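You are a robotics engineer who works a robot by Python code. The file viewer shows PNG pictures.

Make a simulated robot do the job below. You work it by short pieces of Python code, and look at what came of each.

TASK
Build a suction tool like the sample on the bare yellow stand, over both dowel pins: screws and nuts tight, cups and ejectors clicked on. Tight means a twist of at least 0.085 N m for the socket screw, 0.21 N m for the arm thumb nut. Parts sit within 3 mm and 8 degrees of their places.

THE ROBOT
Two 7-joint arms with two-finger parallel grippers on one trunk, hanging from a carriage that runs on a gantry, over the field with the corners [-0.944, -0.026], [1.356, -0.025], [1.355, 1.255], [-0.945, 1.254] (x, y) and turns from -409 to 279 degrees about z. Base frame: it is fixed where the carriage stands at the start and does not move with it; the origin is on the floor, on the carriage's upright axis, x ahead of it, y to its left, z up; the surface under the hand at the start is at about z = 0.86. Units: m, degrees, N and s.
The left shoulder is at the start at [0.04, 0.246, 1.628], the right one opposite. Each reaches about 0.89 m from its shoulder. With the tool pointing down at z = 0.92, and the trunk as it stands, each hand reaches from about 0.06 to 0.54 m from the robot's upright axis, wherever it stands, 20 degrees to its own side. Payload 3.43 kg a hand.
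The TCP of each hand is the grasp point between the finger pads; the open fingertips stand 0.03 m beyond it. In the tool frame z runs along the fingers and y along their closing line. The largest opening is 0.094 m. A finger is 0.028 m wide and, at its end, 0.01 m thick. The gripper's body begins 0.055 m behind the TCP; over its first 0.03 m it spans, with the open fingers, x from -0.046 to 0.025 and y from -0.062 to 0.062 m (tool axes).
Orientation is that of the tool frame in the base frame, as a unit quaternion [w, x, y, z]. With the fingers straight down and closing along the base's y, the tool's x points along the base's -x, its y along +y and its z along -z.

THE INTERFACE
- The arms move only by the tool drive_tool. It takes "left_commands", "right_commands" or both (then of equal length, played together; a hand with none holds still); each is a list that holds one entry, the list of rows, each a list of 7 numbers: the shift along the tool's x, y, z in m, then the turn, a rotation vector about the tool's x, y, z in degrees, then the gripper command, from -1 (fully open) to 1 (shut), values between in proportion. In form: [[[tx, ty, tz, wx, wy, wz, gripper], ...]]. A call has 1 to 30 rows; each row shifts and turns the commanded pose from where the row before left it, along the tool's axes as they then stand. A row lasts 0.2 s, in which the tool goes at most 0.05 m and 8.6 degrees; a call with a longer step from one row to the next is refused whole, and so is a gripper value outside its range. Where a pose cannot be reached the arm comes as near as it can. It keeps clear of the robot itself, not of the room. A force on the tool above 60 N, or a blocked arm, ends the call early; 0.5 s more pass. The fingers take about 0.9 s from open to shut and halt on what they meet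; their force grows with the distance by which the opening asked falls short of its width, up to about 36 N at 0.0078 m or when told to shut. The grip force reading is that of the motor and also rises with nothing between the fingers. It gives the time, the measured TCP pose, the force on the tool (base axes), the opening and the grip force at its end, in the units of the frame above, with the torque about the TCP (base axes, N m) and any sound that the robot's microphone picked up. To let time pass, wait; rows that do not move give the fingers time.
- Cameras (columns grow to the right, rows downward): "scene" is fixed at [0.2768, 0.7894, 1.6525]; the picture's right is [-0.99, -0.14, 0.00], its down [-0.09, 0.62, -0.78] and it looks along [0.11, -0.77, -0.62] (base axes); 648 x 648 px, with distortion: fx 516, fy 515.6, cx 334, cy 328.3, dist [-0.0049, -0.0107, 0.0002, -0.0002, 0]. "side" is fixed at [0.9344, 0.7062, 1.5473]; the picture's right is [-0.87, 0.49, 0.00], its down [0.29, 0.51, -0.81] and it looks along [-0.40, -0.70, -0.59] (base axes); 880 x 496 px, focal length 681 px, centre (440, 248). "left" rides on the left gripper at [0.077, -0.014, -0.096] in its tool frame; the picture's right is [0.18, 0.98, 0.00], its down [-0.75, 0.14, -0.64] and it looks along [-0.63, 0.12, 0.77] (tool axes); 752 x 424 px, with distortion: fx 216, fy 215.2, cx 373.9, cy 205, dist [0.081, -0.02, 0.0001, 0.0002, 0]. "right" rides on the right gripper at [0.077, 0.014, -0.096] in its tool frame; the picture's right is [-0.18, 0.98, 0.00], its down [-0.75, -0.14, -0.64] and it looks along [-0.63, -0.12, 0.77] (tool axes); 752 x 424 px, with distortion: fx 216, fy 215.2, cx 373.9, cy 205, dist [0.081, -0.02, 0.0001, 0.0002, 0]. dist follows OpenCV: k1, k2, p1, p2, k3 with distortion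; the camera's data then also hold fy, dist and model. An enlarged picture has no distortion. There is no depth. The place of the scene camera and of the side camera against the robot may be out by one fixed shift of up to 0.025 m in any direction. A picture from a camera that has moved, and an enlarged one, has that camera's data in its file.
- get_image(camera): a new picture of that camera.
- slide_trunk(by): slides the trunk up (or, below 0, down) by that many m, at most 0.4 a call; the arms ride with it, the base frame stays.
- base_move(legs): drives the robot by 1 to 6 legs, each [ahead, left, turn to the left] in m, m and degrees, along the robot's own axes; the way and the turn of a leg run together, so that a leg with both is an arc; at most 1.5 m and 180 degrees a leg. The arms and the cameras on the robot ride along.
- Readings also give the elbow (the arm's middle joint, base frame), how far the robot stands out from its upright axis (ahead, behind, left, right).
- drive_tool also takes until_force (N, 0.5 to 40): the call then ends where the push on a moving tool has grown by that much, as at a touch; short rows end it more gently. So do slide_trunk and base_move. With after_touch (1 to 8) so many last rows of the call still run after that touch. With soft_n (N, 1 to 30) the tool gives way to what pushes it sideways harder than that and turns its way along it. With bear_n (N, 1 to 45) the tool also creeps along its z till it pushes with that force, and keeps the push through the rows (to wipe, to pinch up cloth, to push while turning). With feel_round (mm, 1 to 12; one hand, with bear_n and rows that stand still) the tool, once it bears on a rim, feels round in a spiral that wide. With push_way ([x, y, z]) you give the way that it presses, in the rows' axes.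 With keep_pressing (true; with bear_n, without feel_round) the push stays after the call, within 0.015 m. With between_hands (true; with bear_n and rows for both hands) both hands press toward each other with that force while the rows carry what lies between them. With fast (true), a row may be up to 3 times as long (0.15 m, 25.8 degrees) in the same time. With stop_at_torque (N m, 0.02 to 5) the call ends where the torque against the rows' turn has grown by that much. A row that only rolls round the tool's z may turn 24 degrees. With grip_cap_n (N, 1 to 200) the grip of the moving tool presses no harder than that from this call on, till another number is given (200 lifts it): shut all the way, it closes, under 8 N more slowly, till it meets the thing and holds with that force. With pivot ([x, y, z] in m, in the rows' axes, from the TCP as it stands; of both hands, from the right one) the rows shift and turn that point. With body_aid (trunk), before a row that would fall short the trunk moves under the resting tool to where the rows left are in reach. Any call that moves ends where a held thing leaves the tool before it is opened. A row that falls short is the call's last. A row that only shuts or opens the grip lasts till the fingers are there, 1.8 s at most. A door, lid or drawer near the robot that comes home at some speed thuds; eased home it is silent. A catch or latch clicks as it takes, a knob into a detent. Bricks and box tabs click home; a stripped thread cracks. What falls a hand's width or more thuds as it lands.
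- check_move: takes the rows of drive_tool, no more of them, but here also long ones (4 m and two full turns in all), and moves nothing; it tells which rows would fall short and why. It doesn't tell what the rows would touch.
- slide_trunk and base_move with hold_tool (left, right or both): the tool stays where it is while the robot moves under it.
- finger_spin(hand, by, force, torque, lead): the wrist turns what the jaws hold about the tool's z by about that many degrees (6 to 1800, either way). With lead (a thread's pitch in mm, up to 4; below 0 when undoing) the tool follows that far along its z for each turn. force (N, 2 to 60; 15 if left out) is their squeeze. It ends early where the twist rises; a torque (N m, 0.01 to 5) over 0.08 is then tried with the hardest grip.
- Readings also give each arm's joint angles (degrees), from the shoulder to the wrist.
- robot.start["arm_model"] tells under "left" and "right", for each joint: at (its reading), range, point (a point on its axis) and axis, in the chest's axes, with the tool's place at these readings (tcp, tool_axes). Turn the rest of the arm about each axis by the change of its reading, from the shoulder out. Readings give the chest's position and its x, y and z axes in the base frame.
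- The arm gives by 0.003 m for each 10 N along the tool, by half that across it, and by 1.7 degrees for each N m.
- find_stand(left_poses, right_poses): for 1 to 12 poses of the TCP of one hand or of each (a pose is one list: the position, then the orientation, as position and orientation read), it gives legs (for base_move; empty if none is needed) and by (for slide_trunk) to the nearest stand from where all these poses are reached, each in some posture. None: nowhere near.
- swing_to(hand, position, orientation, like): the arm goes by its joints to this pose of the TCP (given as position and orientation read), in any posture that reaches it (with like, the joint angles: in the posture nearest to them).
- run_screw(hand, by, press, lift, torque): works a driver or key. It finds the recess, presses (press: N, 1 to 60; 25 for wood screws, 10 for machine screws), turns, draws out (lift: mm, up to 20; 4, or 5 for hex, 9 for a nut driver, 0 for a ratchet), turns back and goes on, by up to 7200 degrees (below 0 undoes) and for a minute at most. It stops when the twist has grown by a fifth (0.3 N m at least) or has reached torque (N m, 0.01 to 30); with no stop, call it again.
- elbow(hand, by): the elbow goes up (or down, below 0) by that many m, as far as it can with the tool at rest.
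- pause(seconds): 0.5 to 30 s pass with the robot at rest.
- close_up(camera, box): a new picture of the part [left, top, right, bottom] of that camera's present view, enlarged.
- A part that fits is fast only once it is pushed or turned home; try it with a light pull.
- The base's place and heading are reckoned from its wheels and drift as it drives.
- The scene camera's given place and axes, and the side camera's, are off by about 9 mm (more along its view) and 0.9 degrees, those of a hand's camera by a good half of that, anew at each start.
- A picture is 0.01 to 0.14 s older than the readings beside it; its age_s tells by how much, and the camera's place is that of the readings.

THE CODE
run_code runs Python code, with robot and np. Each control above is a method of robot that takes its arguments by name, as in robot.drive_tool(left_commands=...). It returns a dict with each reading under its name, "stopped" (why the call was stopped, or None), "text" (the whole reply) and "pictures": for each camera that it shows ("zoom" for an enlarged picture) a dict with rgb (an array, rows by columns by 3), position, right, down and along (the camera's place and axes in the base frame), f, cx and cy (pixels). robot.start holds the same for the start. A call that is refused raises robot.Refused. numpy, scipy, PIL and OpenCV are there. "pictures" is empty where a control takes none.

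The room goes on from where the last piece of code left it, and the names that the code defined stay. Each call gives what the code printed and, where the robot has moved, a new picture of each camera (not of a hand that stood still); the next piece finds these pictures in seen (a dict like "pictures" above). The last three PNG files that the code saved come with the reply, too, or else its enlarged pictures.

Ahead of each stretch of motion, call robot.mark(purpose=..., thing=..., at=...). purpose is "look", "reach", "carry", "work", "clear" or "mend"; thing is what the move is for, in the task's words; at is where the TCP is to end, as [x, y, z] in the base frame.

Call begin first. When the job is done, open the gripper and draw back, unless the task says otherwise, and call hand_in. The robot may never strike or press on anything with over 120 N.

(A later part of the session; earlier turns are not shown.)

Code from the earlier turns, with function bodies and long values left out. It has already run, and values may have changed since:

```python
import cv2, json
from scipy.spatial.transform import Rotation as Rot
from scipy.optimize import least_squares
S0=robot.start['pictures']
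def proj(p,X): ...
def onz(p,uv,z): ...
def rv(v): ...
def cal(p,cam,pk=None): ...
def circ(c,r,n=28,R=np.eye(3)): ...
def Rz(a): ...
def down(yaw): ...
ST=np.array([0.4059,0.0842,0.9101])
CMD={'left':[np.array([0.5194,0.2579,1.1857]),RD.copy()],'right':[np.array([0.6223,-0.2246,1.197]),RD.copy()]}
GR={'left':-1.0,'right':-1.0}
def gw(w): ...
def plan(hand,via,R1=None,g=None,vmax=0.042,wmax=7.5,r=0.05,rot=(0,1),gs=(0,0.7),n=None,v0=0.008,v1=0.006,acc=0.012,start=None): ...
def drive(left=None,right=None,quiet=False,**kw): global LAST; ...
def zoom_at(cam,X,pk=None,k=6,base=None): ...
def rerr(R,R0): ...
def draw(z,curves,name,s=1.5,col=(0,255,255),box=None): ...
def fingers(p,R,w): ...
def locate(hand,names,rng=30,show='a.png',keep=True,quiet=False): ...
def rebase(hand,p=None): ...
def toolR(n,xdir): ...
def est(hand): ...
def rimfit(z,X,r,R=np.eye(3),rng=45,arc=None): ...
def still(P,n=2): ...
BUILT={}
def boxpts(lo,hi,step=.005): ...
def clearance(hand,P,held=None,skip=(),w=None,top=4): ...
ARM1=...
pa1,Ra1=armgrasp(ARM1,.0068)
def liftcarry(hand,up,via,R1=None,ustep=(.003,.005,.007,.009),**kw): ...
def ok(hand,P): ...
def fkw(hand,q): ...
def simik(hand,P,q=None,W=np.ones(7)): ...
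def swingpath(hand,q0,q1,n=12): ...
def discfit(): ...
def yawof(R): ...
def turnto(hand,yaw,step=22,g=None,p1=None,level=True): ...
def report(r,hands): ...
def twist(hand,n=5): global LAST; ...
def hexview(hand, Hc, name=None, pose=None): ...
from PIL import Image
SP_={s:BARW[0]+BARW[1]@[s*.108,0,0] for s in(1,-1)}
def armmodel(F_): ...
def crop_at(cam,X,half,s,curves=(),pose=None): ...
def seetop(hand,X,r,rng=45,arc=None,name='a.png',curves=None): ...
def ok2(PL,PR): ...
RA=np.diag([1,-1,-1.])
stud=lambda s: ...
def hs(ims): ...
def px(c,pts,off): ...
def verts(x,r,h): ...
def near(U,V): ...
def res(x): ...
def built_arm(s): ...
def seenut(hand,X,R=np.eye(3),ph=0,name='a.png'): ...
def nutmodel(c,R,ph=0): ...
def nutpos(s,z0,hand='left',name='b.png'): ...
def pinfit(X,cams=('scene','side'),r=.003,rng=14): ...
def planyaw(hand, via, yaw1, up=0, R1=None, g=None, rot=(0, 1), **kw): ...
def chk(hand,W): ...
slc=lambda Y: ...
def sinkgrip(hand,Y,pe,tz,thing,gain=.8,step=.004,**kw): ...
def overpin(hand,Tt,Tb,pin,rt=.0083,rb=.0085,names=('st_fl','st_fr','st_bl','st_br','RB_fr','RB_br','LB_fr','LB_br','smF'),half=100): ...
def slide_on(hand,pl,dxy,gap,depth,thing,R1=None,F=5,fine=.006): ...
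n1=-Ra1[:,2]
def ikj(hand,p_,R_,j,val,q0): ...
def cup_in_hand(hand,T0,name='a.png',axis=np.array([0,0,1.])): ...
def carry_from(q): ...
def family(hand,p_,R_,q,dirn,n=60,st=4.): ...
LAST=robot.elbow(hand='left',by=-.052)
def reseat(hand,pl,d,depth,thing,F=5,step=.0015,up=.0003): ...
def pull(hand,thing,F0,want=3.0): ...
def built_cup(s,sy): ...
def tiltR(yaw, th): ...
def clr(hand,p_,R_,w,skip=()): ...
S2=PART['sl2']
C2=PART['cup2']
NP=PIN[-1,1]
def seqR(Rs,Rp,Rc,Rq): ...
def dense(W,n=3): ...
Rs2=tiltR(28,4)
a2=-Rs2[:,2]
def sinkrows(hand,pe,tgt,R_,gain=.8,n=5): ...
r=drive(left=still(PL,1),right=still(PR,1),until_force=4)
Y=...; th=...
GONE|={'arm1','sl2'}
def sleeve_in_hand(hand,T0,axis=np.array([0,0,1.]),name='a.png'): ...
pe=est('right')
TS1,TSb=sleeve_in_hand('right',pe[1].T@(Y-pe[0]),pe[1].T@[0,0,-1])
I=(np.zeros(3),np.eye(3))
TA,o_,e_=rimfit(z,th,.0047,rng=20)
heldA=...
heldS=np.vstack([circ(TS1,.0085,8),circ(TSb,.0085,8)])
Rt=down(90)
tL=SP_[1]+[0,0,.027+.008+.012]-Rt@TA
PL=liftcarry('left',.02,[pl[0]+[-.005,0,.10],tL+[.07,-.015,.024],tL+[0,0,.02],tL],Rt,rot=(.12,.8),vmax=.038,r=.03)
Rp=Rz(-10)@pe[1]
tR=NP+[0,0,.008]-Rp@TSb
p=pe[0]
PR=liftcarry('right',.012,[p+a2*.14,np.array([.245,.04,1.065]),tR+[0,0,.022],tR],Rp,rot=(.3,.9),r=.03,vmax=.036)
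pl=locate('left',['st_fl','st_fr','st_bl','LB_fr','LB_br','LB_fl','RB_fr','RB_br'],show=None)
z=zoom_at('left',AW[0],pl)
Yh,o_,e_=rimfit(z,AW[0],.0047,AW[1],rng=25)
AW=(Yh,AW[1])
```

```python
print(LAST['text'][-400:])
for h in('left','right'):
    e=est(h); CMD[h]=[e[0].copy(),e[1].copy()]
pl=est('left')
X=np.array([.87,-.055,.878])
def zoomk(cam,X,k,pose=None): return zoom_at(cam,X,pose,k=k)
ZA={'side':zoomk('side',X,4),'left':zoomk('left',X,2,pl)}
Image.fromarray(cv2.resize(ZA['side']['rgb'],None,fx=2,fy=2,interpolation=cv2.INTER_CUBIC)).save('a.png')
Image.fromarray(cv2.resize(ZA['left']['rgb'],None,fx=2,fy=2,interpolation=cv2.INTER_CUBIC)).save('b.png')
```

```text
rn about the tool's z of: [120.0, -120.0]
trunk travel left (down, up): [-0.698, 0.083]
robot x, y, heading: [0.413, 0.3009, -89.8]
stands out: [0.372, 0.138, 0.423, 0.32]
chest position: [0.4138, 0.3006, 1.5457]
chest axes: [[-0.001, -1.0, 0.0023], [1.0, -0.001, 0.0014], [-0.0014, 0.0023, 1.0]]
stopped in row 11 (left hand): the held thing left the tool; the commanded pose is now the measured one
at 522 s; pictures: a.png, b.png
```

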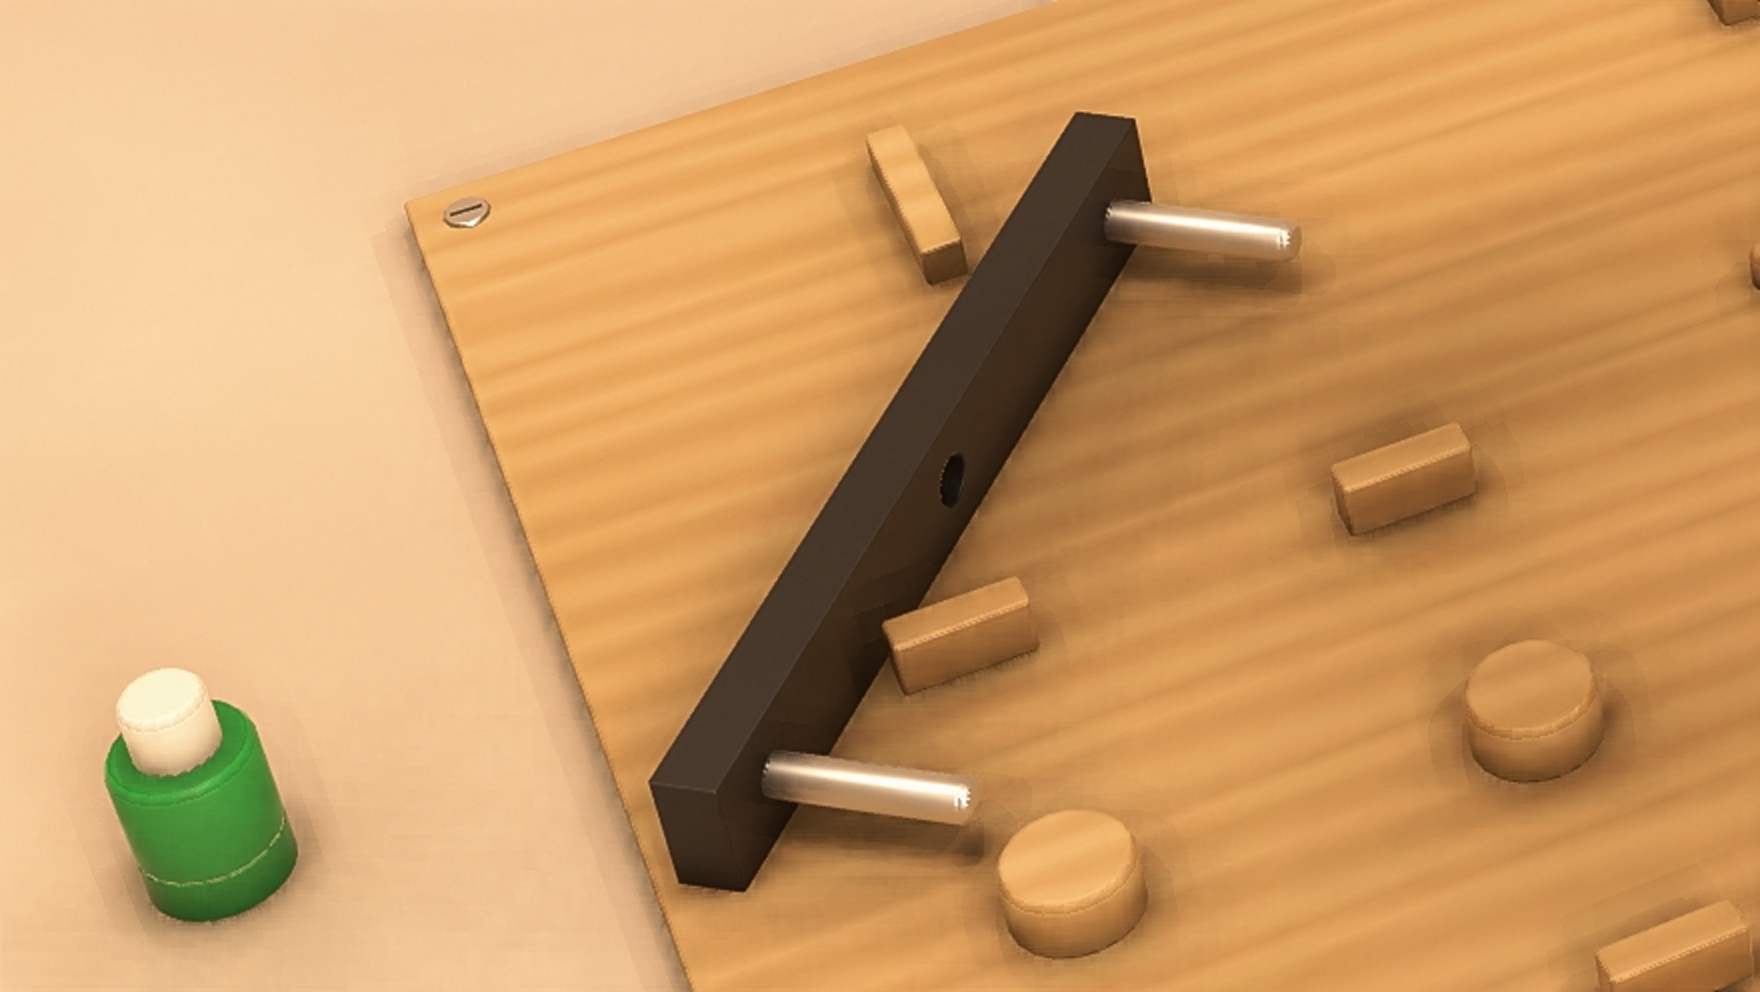

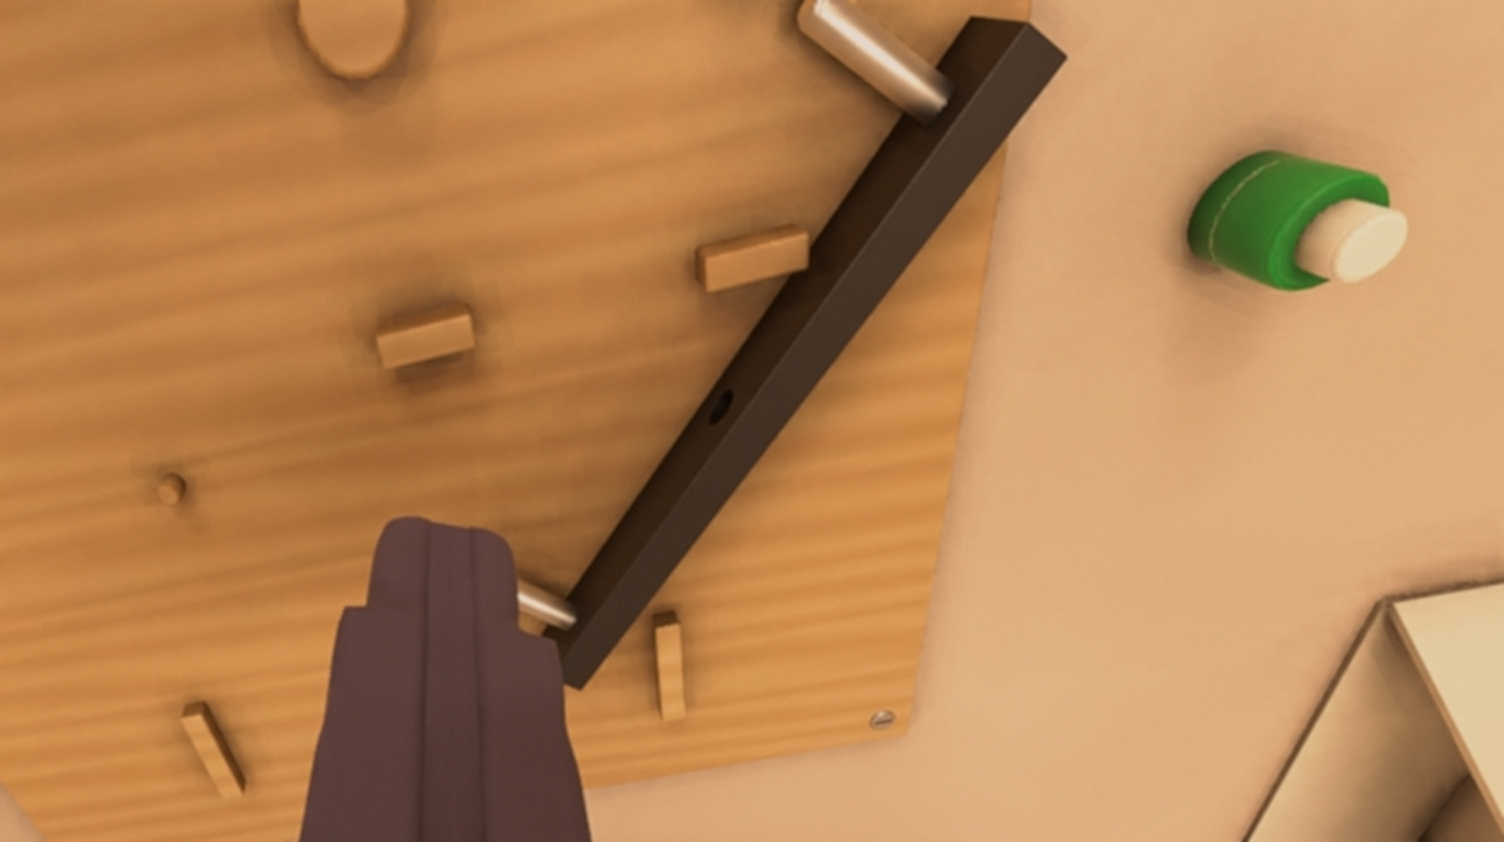

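```python
L_=.0875
ob=[('side',(1078,113),(-L_,-.012,-.012)),('side',(1135,120),(-L_,-.012,0)),('side',(650,783),(L_,-.012,-.012)),('side',(715,793),(L_,-.012,0)),('side',(679,882),(L_,.012,-.012)),('side',(746,891),(L_,.012,0)),('side',(952,479),(0,0,0)),('side',(1292,241),(-.072,0,.036)),
    ('left',(1029,23),(L_,-.012,0)),('left',(1067,57),(L_,-.012,-.012)),('left',(972,17),(L_,.012,0)),('left',(581,689),(-L_,-.012,-.012)),('left',(720,407),(0,0,0))]
def Rside(yaw): x=np.array([np.cos(yaw),np.sin(yaw),0]); z=np.array([-np.sin(yaw),np.cos(yaw),0]); return np.stack([x,np.cross(z,x),z],1)
def res(x): return np.concatenate([(proj(ZA[c],x[:3]+rv([x[4],x[5],0])@Rside(x[3])@np.array(m))-(np.array(uv)+.5)/2+.5) for c,uv,m in ob]+[x[4:]/.01])
s=least_squares(res,[.87,-.055,.8774,1,0,0],x_scale=[.001]*3+[.01]*3); print(s.x[:3].round(4),np.degrees(s.x[3:]).round(2),s.fun.round(1))
FALL=(s.x[:3],rv([s.x[4],s.x[5],0])@Rside(s.x[3]))
zb=ST[2]-.044
def onp(uv,h): return onz(ZA['side'],(np.array(uv)+.5)/2-.5,zb+h)
for n,uv,h in(('chockA base near-left',(906,693),0),('chockA base near-right',(1039,649),0),('chockB base nl',(932,284),0),('chockB base nr',(968,273),0),('round1 base front',(1075,958),0),('chockC',(1352,534),0)):
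    X=onp(uv,h); print(n,X.round(4),(FALL[1].T@(X-FALL[0])*1000).round(1))
for n,uv in(('A top',(893,645)),('B top',(924,250))):
    for h in(.008,.01,.012): print(n,h,onp(uv,h).round(4))
```

```text
[ 0.8572 -0.053   0.8771] [50.65 -0.21 -0.12] [-0.6 -0.3  1.  -0.2  1.6  0.4  3.5  0.2  2.1  1.6  2.5  2.   2.2  1.6
  2.8  1.3  3.   2.2  4.9  3.   3.   2.   3.9  2.6  4.3  2.  -0.4 -0.2]
chockA base near-left [ 0.8778 -0.0186  0.8654] [39.7 11.7  6. ]
chockA base near-right [ 0.8547 -0.0178  0.8654] [25.6 11.7 24.3]
chockB base nl [ 0.8446 -0.1224  0.8654] [-61.6  12.  -34.1]
chockB base nr [ 0.8378 -0.1222  0.8654] [-65.8  12.  -28.7]
round1 base front [0.87   0.0546 0.8654] [91.4 11.4 58.5]
chockC [ 0.7978 -0.0188  0.8654] [-11.2  11.5  67.7]
A top 0.008 [ 0.8775 -0.0225  0.8734]
A top 0.01 [ 0.8777 -0.0203  0.8754]
A top 0.012 [ 0.8779 -0.0181  0.8774]
B top 0.008 [ 0.8445 -0.1229  0.8734]
B top 0.01 [ 0.8448 -0.1204  0.8754]
B top 0.012 [ 0.8451 -0.1179  0.8774]
at 522 s; pictures: none, as the robot has not moved
```

```python
ARM1=FALL; GONE.discard('arm1')
BUILT['chockA']=('b',np.array([.866,-.022,.8704]),(.012,.004,.005),np.eye(3)); BUILT['chockB']=('b',np.array([.841,-.138,.8704]),(.004,.016,.005),np.eye(3))
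Xd=onz(cal(S0['side'],'side',None),np.array([416,363]),.877); print(Xd); BUILT['round']=('c',Xd,.024,.012)
RTA=np.array([[1,0,0],[0,0,1],[0,-1,0.]])   # tool axes in the arm's frame
OFF=np.array([-.045,-.012+.016-.030,-.006])
def toolfor(F_): return F_[0]+F_[1]@OFF,F_[1]@RTA
pg,Rg=toolfor(FALL); pf,Rf=toolfor((SP_[1]+[0,0,.012],Rz(90))); print(pg,Rg.round(2),pf,Rf.round(2))
armpts=np.vstack([boxpts((-.0875,-.012,-.012),(.0875,.012,0),.008)]+[boxpts((s*.072-.004,-.004,0),(s*.072+.004,.004,.036),.008) for s in(1,-1)])
heldA=(armpts-OFF)@RTA
g0=GR['left']
P1=plan('left',[pg+[0,0,.07],pg+[0,0,.024]],Rg,g=gw(.022),rot=(0,.8)); clearance('left',P1); Q1=simik('left',P1); print(Q1[-1].round())
sv=CMD['left']; CMD['left']=[pg,Rg]; GR['left']=1; GONE.add('arm1')
print('at grip',clr('left',pg,Rg,.022,('table','LB')),'at place',clr('left',pf,Rf,.022))
P2=liftcarry('left',.02,[pg+[0,.0,.10],pf+[.08,0,.075],pf+[0,0,.06],pf+[0,0,.036]],Rf,rot=(.12,.85),r=.03,vmax=.03)
clearance('left',P2,held=heldA,w=.012,top=6); Q2=simik('left',P2+[(pf,Rf,1)],Q1[-1]); print(Q2[::3].round(),Q2[-1].round(),fkw('left',Q2[-1])[2].round(3))
CMD['left']=sv; GR['left']=g0
chk('left',[P1[-1][:2],(pg,Rg)]+[x[:2] for x in P2]+[(pf,Rf),(pf+[.05,0,0],Rf)])
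```

```text
[0.6662817  0.12409119 0.877     ]
[ 0.8332926  -0.09155395  0.9032331 ] [[ 0.63  0.77  0.  ]
 [ 0.77 -0.63 -0.  ]
 [-0.    0.   -1.  ]] [0.5393779  0.03801347 0.93910343] [[ 0.  0. -1.]
 [ 1.  0.  0.]
 [ 0. -1.  0.]]
6 rows; clearance mm: [('arm1', np.float64(9.4), 5), ('arm1p-1', np.float64(18.3), 5), ('chockB', np.float64(22.8), 5), ('LB', np.float64(31.8), 5)]
[  0.   5.  26.  78. -22. -79. -44.]
at grip [(np.float64(6.2), 'chockB'), (np.float64(50.1), 'chockA'), (np.float64(109.9), 'ej2')] at place [(np.float64(7.0), 'mybar'), (np.float64(11.7), 'LB'), (np.float64(17.7), 'table')]
23 rows; clearance mm: [('LB', np.float64(1.2), 0), ('chockA', np.float64(2.5), 0), ('table', np.float64(7.2), 0), ('stud1', np.float64(9.0), 22), ('chockB', np.float64(9.4), 0), ('mybar', np.float64(19.3), 22)]
[[   1.    6.   24.   73.  -21.  -76.  -44.]
 [   1.    5.   26.   77.  -22.  -79.  -44.]
 [   4.   -2.   36.   88.  -27.  -93.  -47.]
 [  13.  -14.   54.   90.  -24. -110.  -56.]
 [  18.  -21.   67.   89.  -18. -122.  -61.]
 [  21.  -25.   78.   86.  -11. -131.  -65.]
 [  22.  -28.   88.   79.   -3. -137.  -67.]
 [  22.  -30.   91.   71.   -1. -131.  -67.]] [  20.  -22.   91.   55.   -2. -123.  -68.] [[0.587 0.26  1.546]
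 [0.66  0.26  1.546]
 [0.622 0.227 1.458]
 [0.56  0.147 1.241]
 [0.687 0.062 1.   ]
 [0.729 0.038 0.939]
 [0.674 0.038 0.939]]
left hand would fall short: row 14, 15, 16, 17, 18, 19, 20, 21, 22, 23, 24, 25, 26, 27 (row 14: joint 6 at its end (1 is at the shoulder); short by 0.018 m and 5.0 degrees; another posture of the arm reaches the last pose; with body_aid the robot looks for a place from which the rows are in reach)
at 522 s; pictures: scene, side
```

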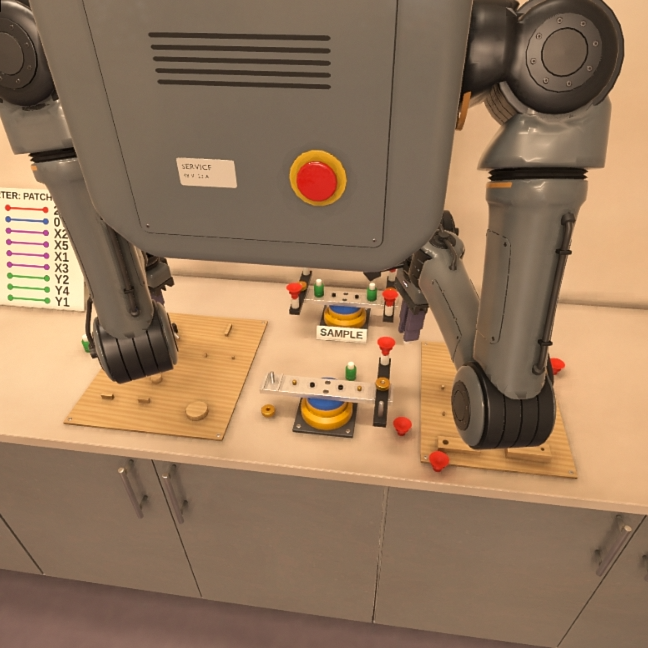

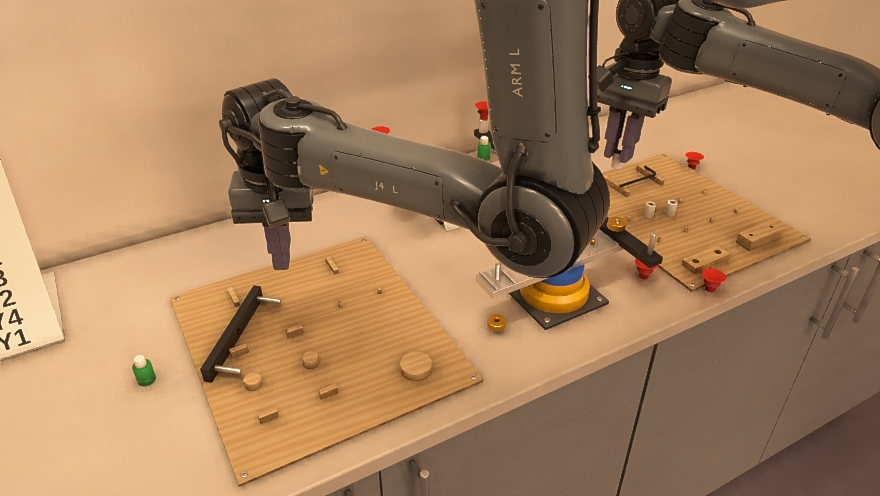

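```python
sols=[]
rs=np.random.RandomState(0)
for q3 in(-120,-100,-80,-60,-40,-20,0,20,40,60,80):
    best=None
    for t in range(6):
        q0=np.array([rs.uniform(-10,50),rs.uniform(-10,50),q3,55,rs.uniform(-70,70),rs.uniform(-100,60),rs.uniform(-120,120)])
        q,e=ikj('left',pf,Rf,2,q3,q0)
        if e<.5 and abs(q[2]-q3)<3: best=q; break
    if best is not None: print(q3,best.round(),fkw('left',best)[2][3].round(2)); sols.append(best)
print('pick postures')
sv=CMD['left']; CMD['left']=[pg,Rg]; q0=Q1[-1]
Fm=family('left',pg,Rg,simik('left',[(pg,Rg,0)],Q1[-1])[-1],1,n=60)
for q in Fm[::6,:7]:
    Q2=simik('left',P2+[(pf,Rf,1)],q); print(q.round(),'->',Q2[-1].round(),'j5',Q2[:,4].min().round(),Q2[:,4].max().round(),'j6',Q2[:,5].min().round(),'q2',Q2[:,1].min().round())
CMD['left']=sv
```

```text
-100 [  22.   33. -100.   53.   24.   69.  129.] [0.82 0.15 1.26]
-80 [ 18.  33. -80.  53. -24.  69.  91.] [0.82 0.16 1.26]
pick postures
[  1.   6.  24.  73. -20. -75. -44.] -> [  20.  -22.   91.   55.   -2. -123.  -68.] j5 -27.0 -1.0 j6 -137.0 q2 -31.0
[  1.  11.  20.  70. -35. -72. -26.] -> [  23.  -21.  101.   54.  -19. -123.  -55.] j5 -50.0 -18.0 j6 -138.0 q2 -30.0
[  2.  18.  14.  68. -47. -67.  -9.] -> [  25.  -18.  113.   49.  -39. -126.  -39.] j5 -80.0 -37.0 j6 -142.0 q2 -26.0
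[  4.  26.   2.  65. -55. -59.   7.] -> [ 26.  15. -83.  17. -74.  83.  44.] j5 -121.0 -56.0 j6 -70.0 q2 8.0
[  7.  34. -12.  64. -58. -49.  21.] -> [ 23.  20. -74.  26. -70.  74.  49.] j5 -109.0 -59.0 j6 -53.0 q2 12.0
[ 13.  40. -28.  65. -58. -39.  32.] -> [ 25.  17. -78.  21. -73.  78.  46.] j5 -101.0 -58.0 j6 -41.0 q2 17.0
[ 20.  46. -46.  65. -55. -30.  42.] -> [ 23.  20. -73.  27. -70.  73.  50.] j5 -85.0 -56.0 j6 -31.0 q2 20.0
[ 29.  49. -64.  67. -51. -22.  51.] -> [ 19.  27. -70.  40. -56.  69.  64.] j5 -66.0 -52.0 j6 -24.0 q2 27.0
[ 39.  51. -82.  68. -47. -15.  59.] -> [ 18.  31. -75.  50. -36.  69.  81.] j5 -59.0 -36.0 j6 -18.0 q2 31.0
[  49.   51. -100.   69.  -41.  -10.   67.] -> [ 19.  34. -83.  54. -18.  69.  96.] j5 -52.0 -18.0 j6 -13.0 q2 34.0
at 522 s; pictures: none, as the robot has not moved
```

```python
qn=np.array(LAST['left_joint angles']); GONE.discard('arm1')
for q3 in(-65,-80):
  for h in(.06,.03):
    qb,e=ikj('left',pg+[0,0,h],Rg,2,q3,[33,55,q3,78,-50,-20,55]); SPth=swingpath('left',qn,qb,24)
    print(q3,h,qb.round(),fkw('left',qb)[2][3].round(2)); clearance('left',SPth,w=0.0)
    print(np.array([np.r_[s[0],np.degrees(np.arccos(-s[1][2,2]))/100] for s in SPth[2::3]]).round(3).T)
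print(fkw('left',[18,33,-80,53,-24,69,91])[2].round(3))
P1=plan('left',[pg+[0,0,.075],pg+[0,0,.04]],Rg,g=gw(.022),rot=(0,.8)); Fm=family('left',*P1[-1][:2],simik('left',P1)[-1],1,n=64); print(Fm[::8].round(2))
```

```text
-65 0.06 [ 32.  57. -65.  80. -58. -22.  60.] [0.93 0.14 1.38]
24 rows; clearance mm: [('arm1', np.float64(44.0), 23), ('arm1p-1', np.float64(52.8), 23), ('chockB', np.float64(59.6), 23), ('LB', np.float64(67.8), 23)]
[[ 0.75   0.704  0.659  0.631  0.632  0.668  0.739  0.833]
 [-0.125 -0.195 -0.233 -0.241 -0.227 -0.196 -0.151 -0.092]
 [ 1.045  1.07   1.08   1.069  1.041  1.006  0.976  0.963]
 [ 0.152  0.249  0.306  0.318  0.285  0.214  0.116  0.002]]
-65 0.03 [ 31.  53. -65.  74. -54. -22.  56.] [0.92 0.13 1.36]
24 rows; clearance mm: [('arm1', np.float64(14.0), 23), ('arm1p-1', np.float64(23.0), 23), ('chockB', np.float64(31.2), 23), ('LB', np.float64(37.8), 23)]
[[ 0.747  0.7    0.655  0.628  0.629  0.666  0.737  0.833]
 [-0.121 -0.189 -0.225 -0.233 -0.22  -0.19  -0.147 -0.092]
 [ 1.038  1.056  1.059  1.044  1.014  0.977  0.947  0.933]
 [ 0.143  0.231  0.283  0.294  0.264  0.199  0.108  0.002]]
-80 0.06 [ 42.  58. -80.  81. -53. -18.  65.] [0.93 0.12 1.4 ]
24 rows; clearance mm: [('arm1', np.float64(44.0), 23), ('arm1p-1', np.float64(52.8), 23), ('chockB', np.float64(59.6), 23), ('smcup1-1', np.float64(61.7), 14)]
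[[ 0.738  0.677  0.619  0.584  0.588  0.635  0.722  0.833]
 [-0.141 -0.217 -0.253 -0.257 -0.238 -0.203 -0.155 -0.092]
 [ 1.055  1.089  1.104  1.091  1.056  1.013  0.977  0.963]
 [ 0.171  0.281  0.346  0.357  0.317  0.235  0.125  0.002]]
-80 0.03 [ 40.  55. -80.  75. -50. -17.  62.] [0.92 0.12 1.38]
24 rows; clearance mm: [('arm1', np.float64(14.0), 23), ('arm1p-1', np.float64(22.7), 22), ('chockB', np.float64(31.2), 23), ('LB', np.float64(37.8), 23)]
[[ 0.735  0.673  0.615  0.581  0.584  0.632  0.72   0.833]
 [-0.136 -0.211 -0.246 -0.249 -0.23  -0.197 -0.151 -0.092]
 [ 1.047  1.074  1.082  1.065  1.028  0.983  0.947  0.933]
 [ 0.161  0.264  0.323  0.334  0.297  0.221  0.118  0.002]]
[[0.587 0.26  1.546]
 [0.66  0.26  1.546]
 [0.716 0.234 1.465]
 [0.819 0.162 1.261]
 [0.754 0.043 1.011]
 [0.726 0.041 0.938]
 [0.671 0.042 0.938]]
[[  0.25   3.52  27.4   81.24 -22.82 -82.24 -44.17   0.7    0.23   1.21]
 [  0.95   8.63  26.15  78.07 -44.56 -79.55 -21.77   0.72   0.23   1.21]
 [  2.14  17.03  18.61  73.99 -61.52 -72.46   1.1    0.77   0.22   1.23]
 [  4.02  28.67   2.67  71.91 -68.34 -59.38  20.77   0.82   0.21   1.25]
 [  8.84  40.3  -17.88  72.39 -66.87 -44.73  35.57   0.87   0.19   1.29]
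 [ 18.15  49.34 -40.79  73.92 -61.81 -32.09  47.32   0.9    0.16   1.33]
 [ 31.29  54.6  -64.98  75.62 -55.5  -22.3   57.15   0.92   0.13   1.37]
 [ 46.31  56.18 -89.56  77.26 -48.52 -14.62  66.1    0.92   0.1    1.4 ]]
at 522 s; pictures: none, as the robot has not moved
```

```python
PL=plan('left',[pg+[0,0,.075],pg+[0,0,.04]],Rg,g=gw(.022),rot=(0,.8),vmax=.03)
PR=plan('right',[tR+[-.01,-.03,.026],tR+[0,0,.018],tR],Rp,r=.02,vmax=.03)
clearance('right',PR,held=heldS,w=.017)
if ok2(PL,PR):
    robot.mark(purpose='mend',thing='second black arm that slipped (left hand); white sleeve goes on (right hand)',at=[round(float(x),4) for x in pg])
    drive(left=PL,right=still(PR,1))
    LAST=robot.elbow(hand='left',by=float(round(1.385-LAST['left_elbow'][2],3))); report(LAST,['left','right']); print(LAST['left_elbow'])
    pr,B=overpin('right',TS1,TSb,NP,names=('st_fl','st_fr','st_bl','st_br','RB_fr','RB_br','RB_fl'))
```

```text
7 rows; clearance mm: [('apin-11', np.float64(9.5), 6), ('mycup-1-1', np.float64(23.9), 0), ('mycupb-1-1', np.float64(34.0), 0), ('myarm-1', np.float64(43.4), 6)]
7 every row is in reach
left pos [ 0.8301 -0.0864  0.9419] err [-3.2  5.1 -1.3] [ 0.41 -0.04 -0.16] F [-0.5, -0.2, 0.9] T [0.01, -0.01, 0.0] w 0.0219 ff 0.0 q [0, 3, 27, 82, -23, -82, -44]
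right pos [0.2937 0.1572 1.0339] err [-1.1  2.6 -1.2] [-0.15 -0.35 -0.16] F [0.8, 0.6, -0.1] T [0.0, 0.01, -0.03] w 0.0153 ff 36.5 q [-36, 23, -35, 129, 8, -85, 105]
t 523.7 chest [ 0.1 -0.1  3. ] []
left pos [ 0.8309 -0.0878  0.9414] err [-2.4  3.7 -1.8] [ 0.15 -0.04 -0.  ] F [-0.5, -1.1, 0.1] T [-0.01, 0.07, 0.02] w 0.0219 ff 0.1 q [24, 52, -52, 75, -59, -27, 52]
right pos [0.2935 0.1569 1.0341] err [-1.3  2.3 -1. ] [-0.15 -0.35 -0.16] F [0.3, 1.2, -0.1] T [-0.01, -0.05, -0.05] w 0.0153 ff 36.1 q [-36, 23, -35, 129, 8, -85, 105]
t 526.5 chest [ 0.1 -0.1  3.2] ['left hand out of reach, approached as far as the arm can: row 1']
[0.9091, 0.1547, 1.3461]
R53 used {'st_fr': 0.1} 
  true [0.2938 0.1571 1.0341] vs read [ 0.4  0.1 -0. ] vs cmd [-0.94  2.44 -1.  ] [-0.14 -0.37 -0.15]
bottom vs pin [-0.63  2.32  7.01]
at 527 s; pictures: scene, right, left, side, b.png
```

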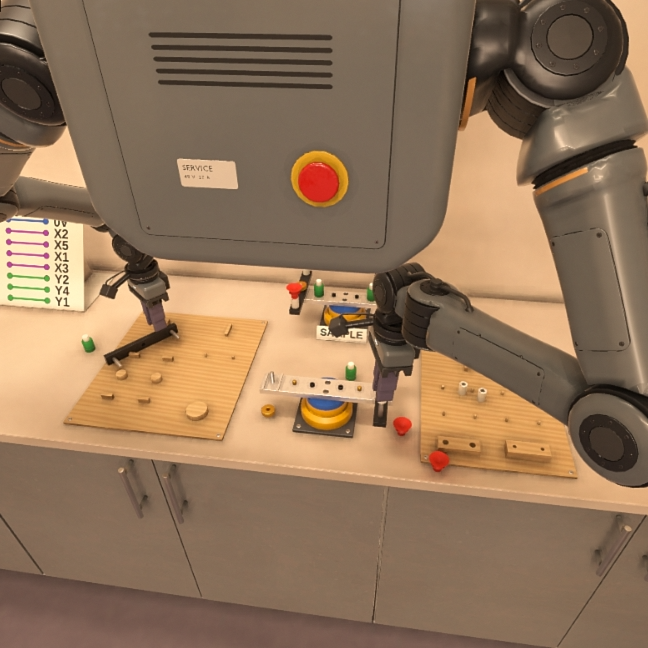

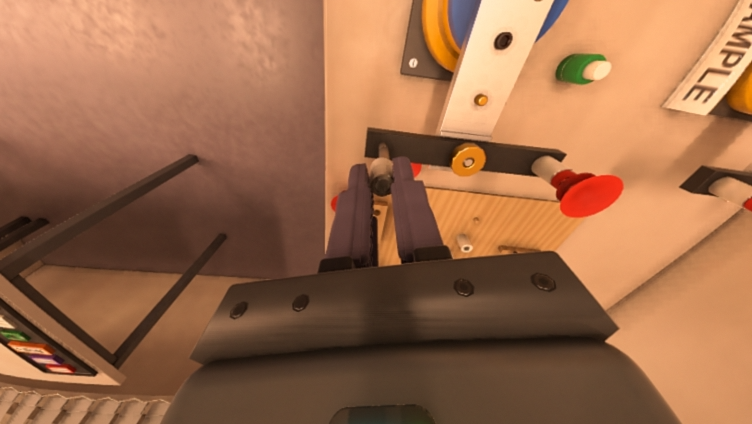

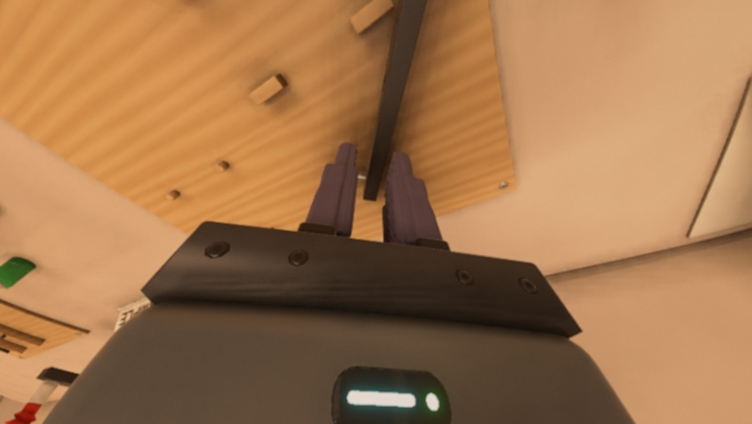

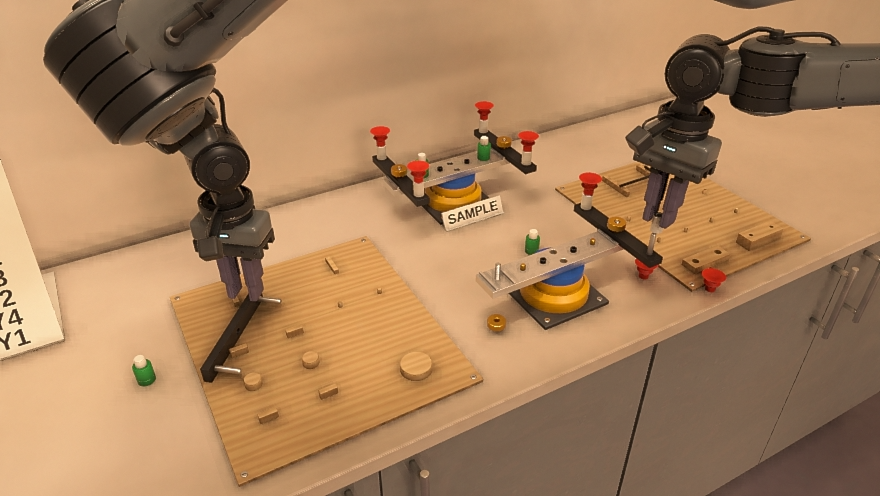

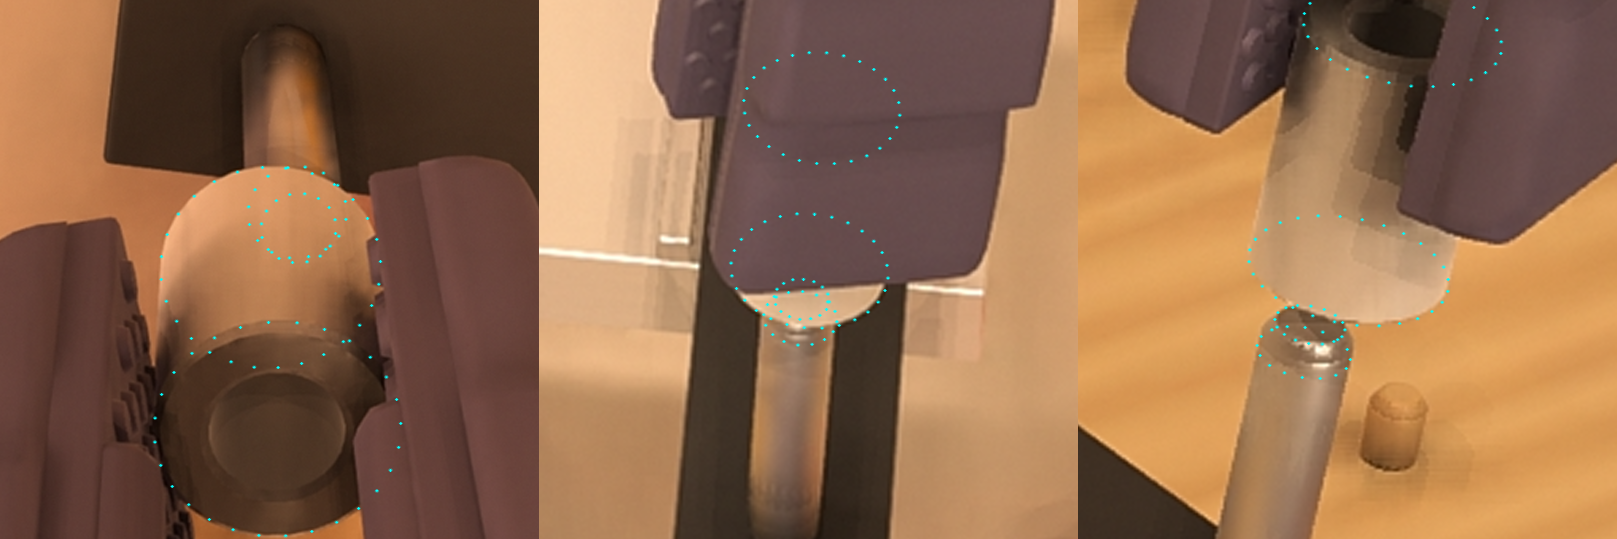

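```python
r=slide_on('right',pr,[.0005,-.0019],.007,.037,'white sleeve',(Rp@pr[1].T)@CMD['right'][1])
pr,B=overpin('right',TS1,TSb,NP,names=('st_fl','st_fr','st_bl','st_br','RB_fr','RB_br','RB_fl'))
pl=est('left'); CMD['left']=[pl[0].copy(),pl[1].copy()]
chk('left',[(pg,Rg)]+[x[:2] for x in P2]+[(pf,Rf),(pf+[.05,0,0],Rf)])
Q2=simik('left',[(pg,Rg,0)]*2+P2+[(pf,Rf,1)]); print(Q2[::4].round(),Q2[-1].round())
```

```text
STOPPED: stopped in row 16 (right hand): the force on the tool changed by as much as was asked; the commanded pose now lies on the row's line, as far along as 
right pos [0.2949 0.1544 0.9911] err [ 0.5 -0.7  1. ] [-0.26 -0.14 -0.42] F [-0.5, -0.3, 0.1] T [-0.05, 0.01, 0.02] w 0.0153 ff 35.5 q [-35, 21, -34, 121, 8, -80, 103]
t 530.4 chest [ 0.  -0.1  3.1] []
R54 used {'st_fr': 0.1} 
  true [0.2946 0.1549 0.991 ] vs read [-0.2  0.5 -0.1] vs cmd [ 0.3  -0.27  0.97] [-0.24 -0.13 -0.41]
bottom vs pin [ -0.33   0.18 -36.04]
every row is in reach
[[ 24.  48. -54.  65. -53. -26.  46.]
 [ 24.  49. -53.  69. -56. -26.  48.]
 [ 25.  56. -48.  80. -66. -23.  58.]
 [ 18.  56. -41.  80. -71.   2.  65.]
 [  9.  51. -37.  77. -71.  24.  66.]
 [  5.  40. -38.  66. -73.  45.  62.]
 [ 12.  29. -49.  50. -72.  53.  57.]] [ 21.  23. -72.  32. -65.  71.  55.]
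at 530 s; pictures: scene, right, side, b.png
```

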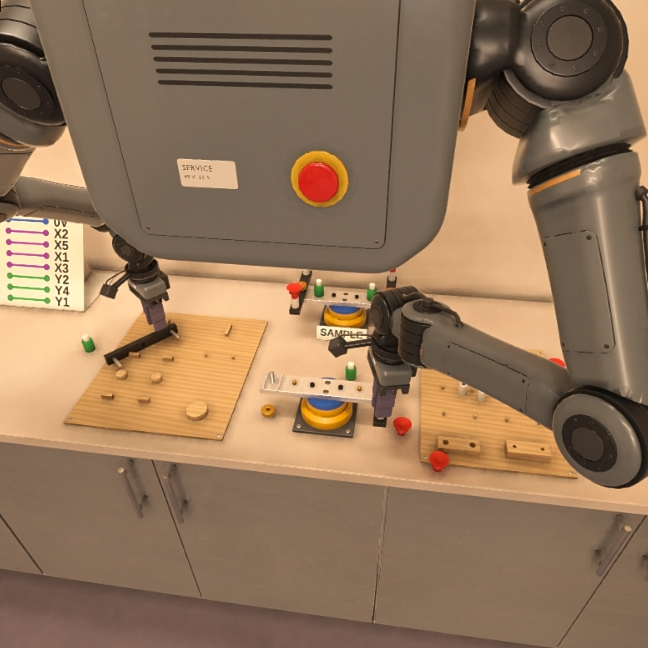

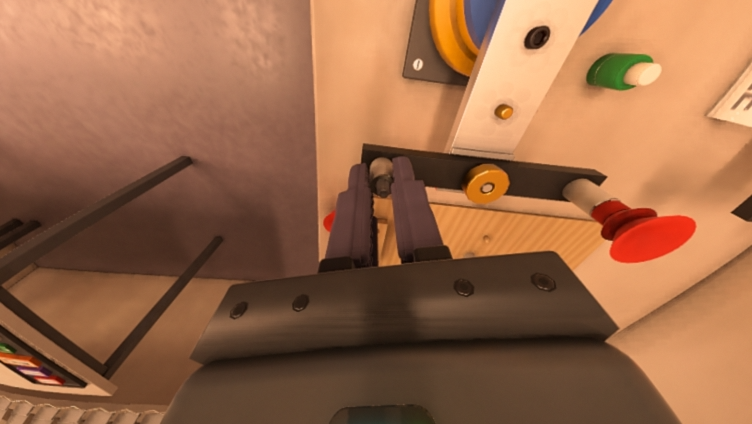

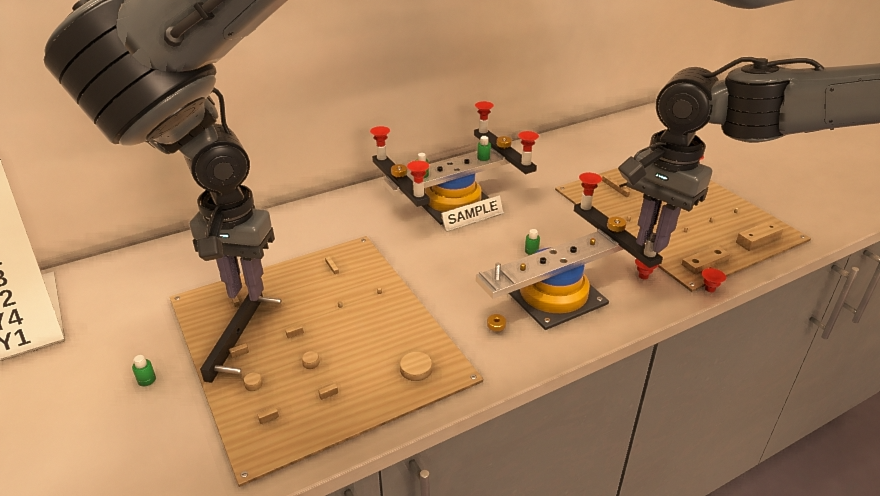

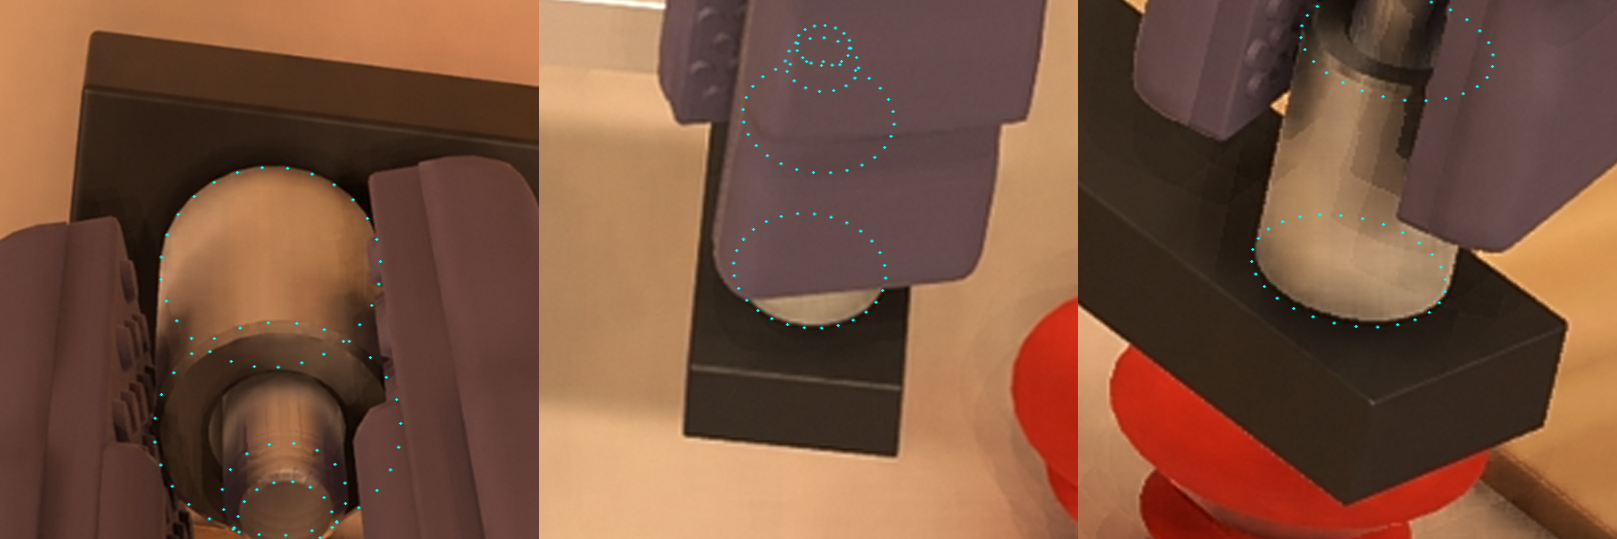

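```python
BUILT['sl-11']=('c',NP-[0,0,.010],.0085,.026)
def boxmodel(F_):
    a=np.linspace(-.0875,.0875,60); C=[]
    for y,z_ in((-.012,0),(-.012,-.012),(.012,0)): C.append(F_[0]+np.stack([a,0*a+y,0*a+z_],1)@F_[1].T)
    b=np.linspace(-.012,0,5)
    for s in(1,-1): C.append(F_[0]+np.stack([0*b+s*.0875,0*b-.012,b],1)@F_[1].T); C.append(circ(F_[0]+F_[1]@[s*.072,0,.036],.003,12,F_[1])); C.append(circ(F_[0]+F_[1]@[s*.072,0,0],.004,12,F_[1]))
    return C+[circ(F_[0],.0047,16,F_[1])]
pl=est('left'); z=zoom_at('left',FALL[0]+FALL[1]@[-.04,-.012,-.006],pl,k=3.5)
draw(z,boxmodel(FALL)+fingers(*pl,.022),'a.png',s=1.8); draw(zoom_at('side',FALL[0],k=4),boxmodel(FALL)+fingers(*pl,.022),'b.png',s=1.6)
print('tool in arm frame',(FALL[1].T@(pl[0]-FALL[0])*1000).round(1),rerr(pl[1],Rg))
rebase('right',pr[0]); p,R=CMD['right']; g0=GR['right']; GR['right']=gw(.027); Rc=tiltR(0,8); ac=-Rc[:,2]
PR=liftcarry('right',.010,[p+[-.03,-.008,.016],C2+ac*.10,C2+ac*.034],Rc,g=gw(.048),rot=(.1,.7),gs=(.2,.6),r=.02,ustep=(.004,.006),vmax=.025)
clearance('right',PR,top=6); print(simik('right',PR)[::3].round()); ok('right',PR); GR['right']=g0
```

```text
tool in arm frame [-44.7 -64.8  -0.5] [ 0.3   0.02 -0.15]
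9 rows; clearance mm: [('sl-11', np.float64(4.7), 0), ('cup2', np.float64(7.2), 8), ('apin-11', np.float64(8.2), 2), ('mybar', np.float64(11.4), 7), ('myarm-1', np.float64(17.3), 0), ('nut-1', np.float64(19.6), 4)]
[[-35.  21. -34. 122.   8. -81. 103.]
 [-42.  10. -19. 124.   4. -80.  94.]
 [-40.  -8.  -3. 114.  -1. -74.  88.]]
9 every row is in reach
at 530 s; pictures: scene, side, a.png, b.png
```

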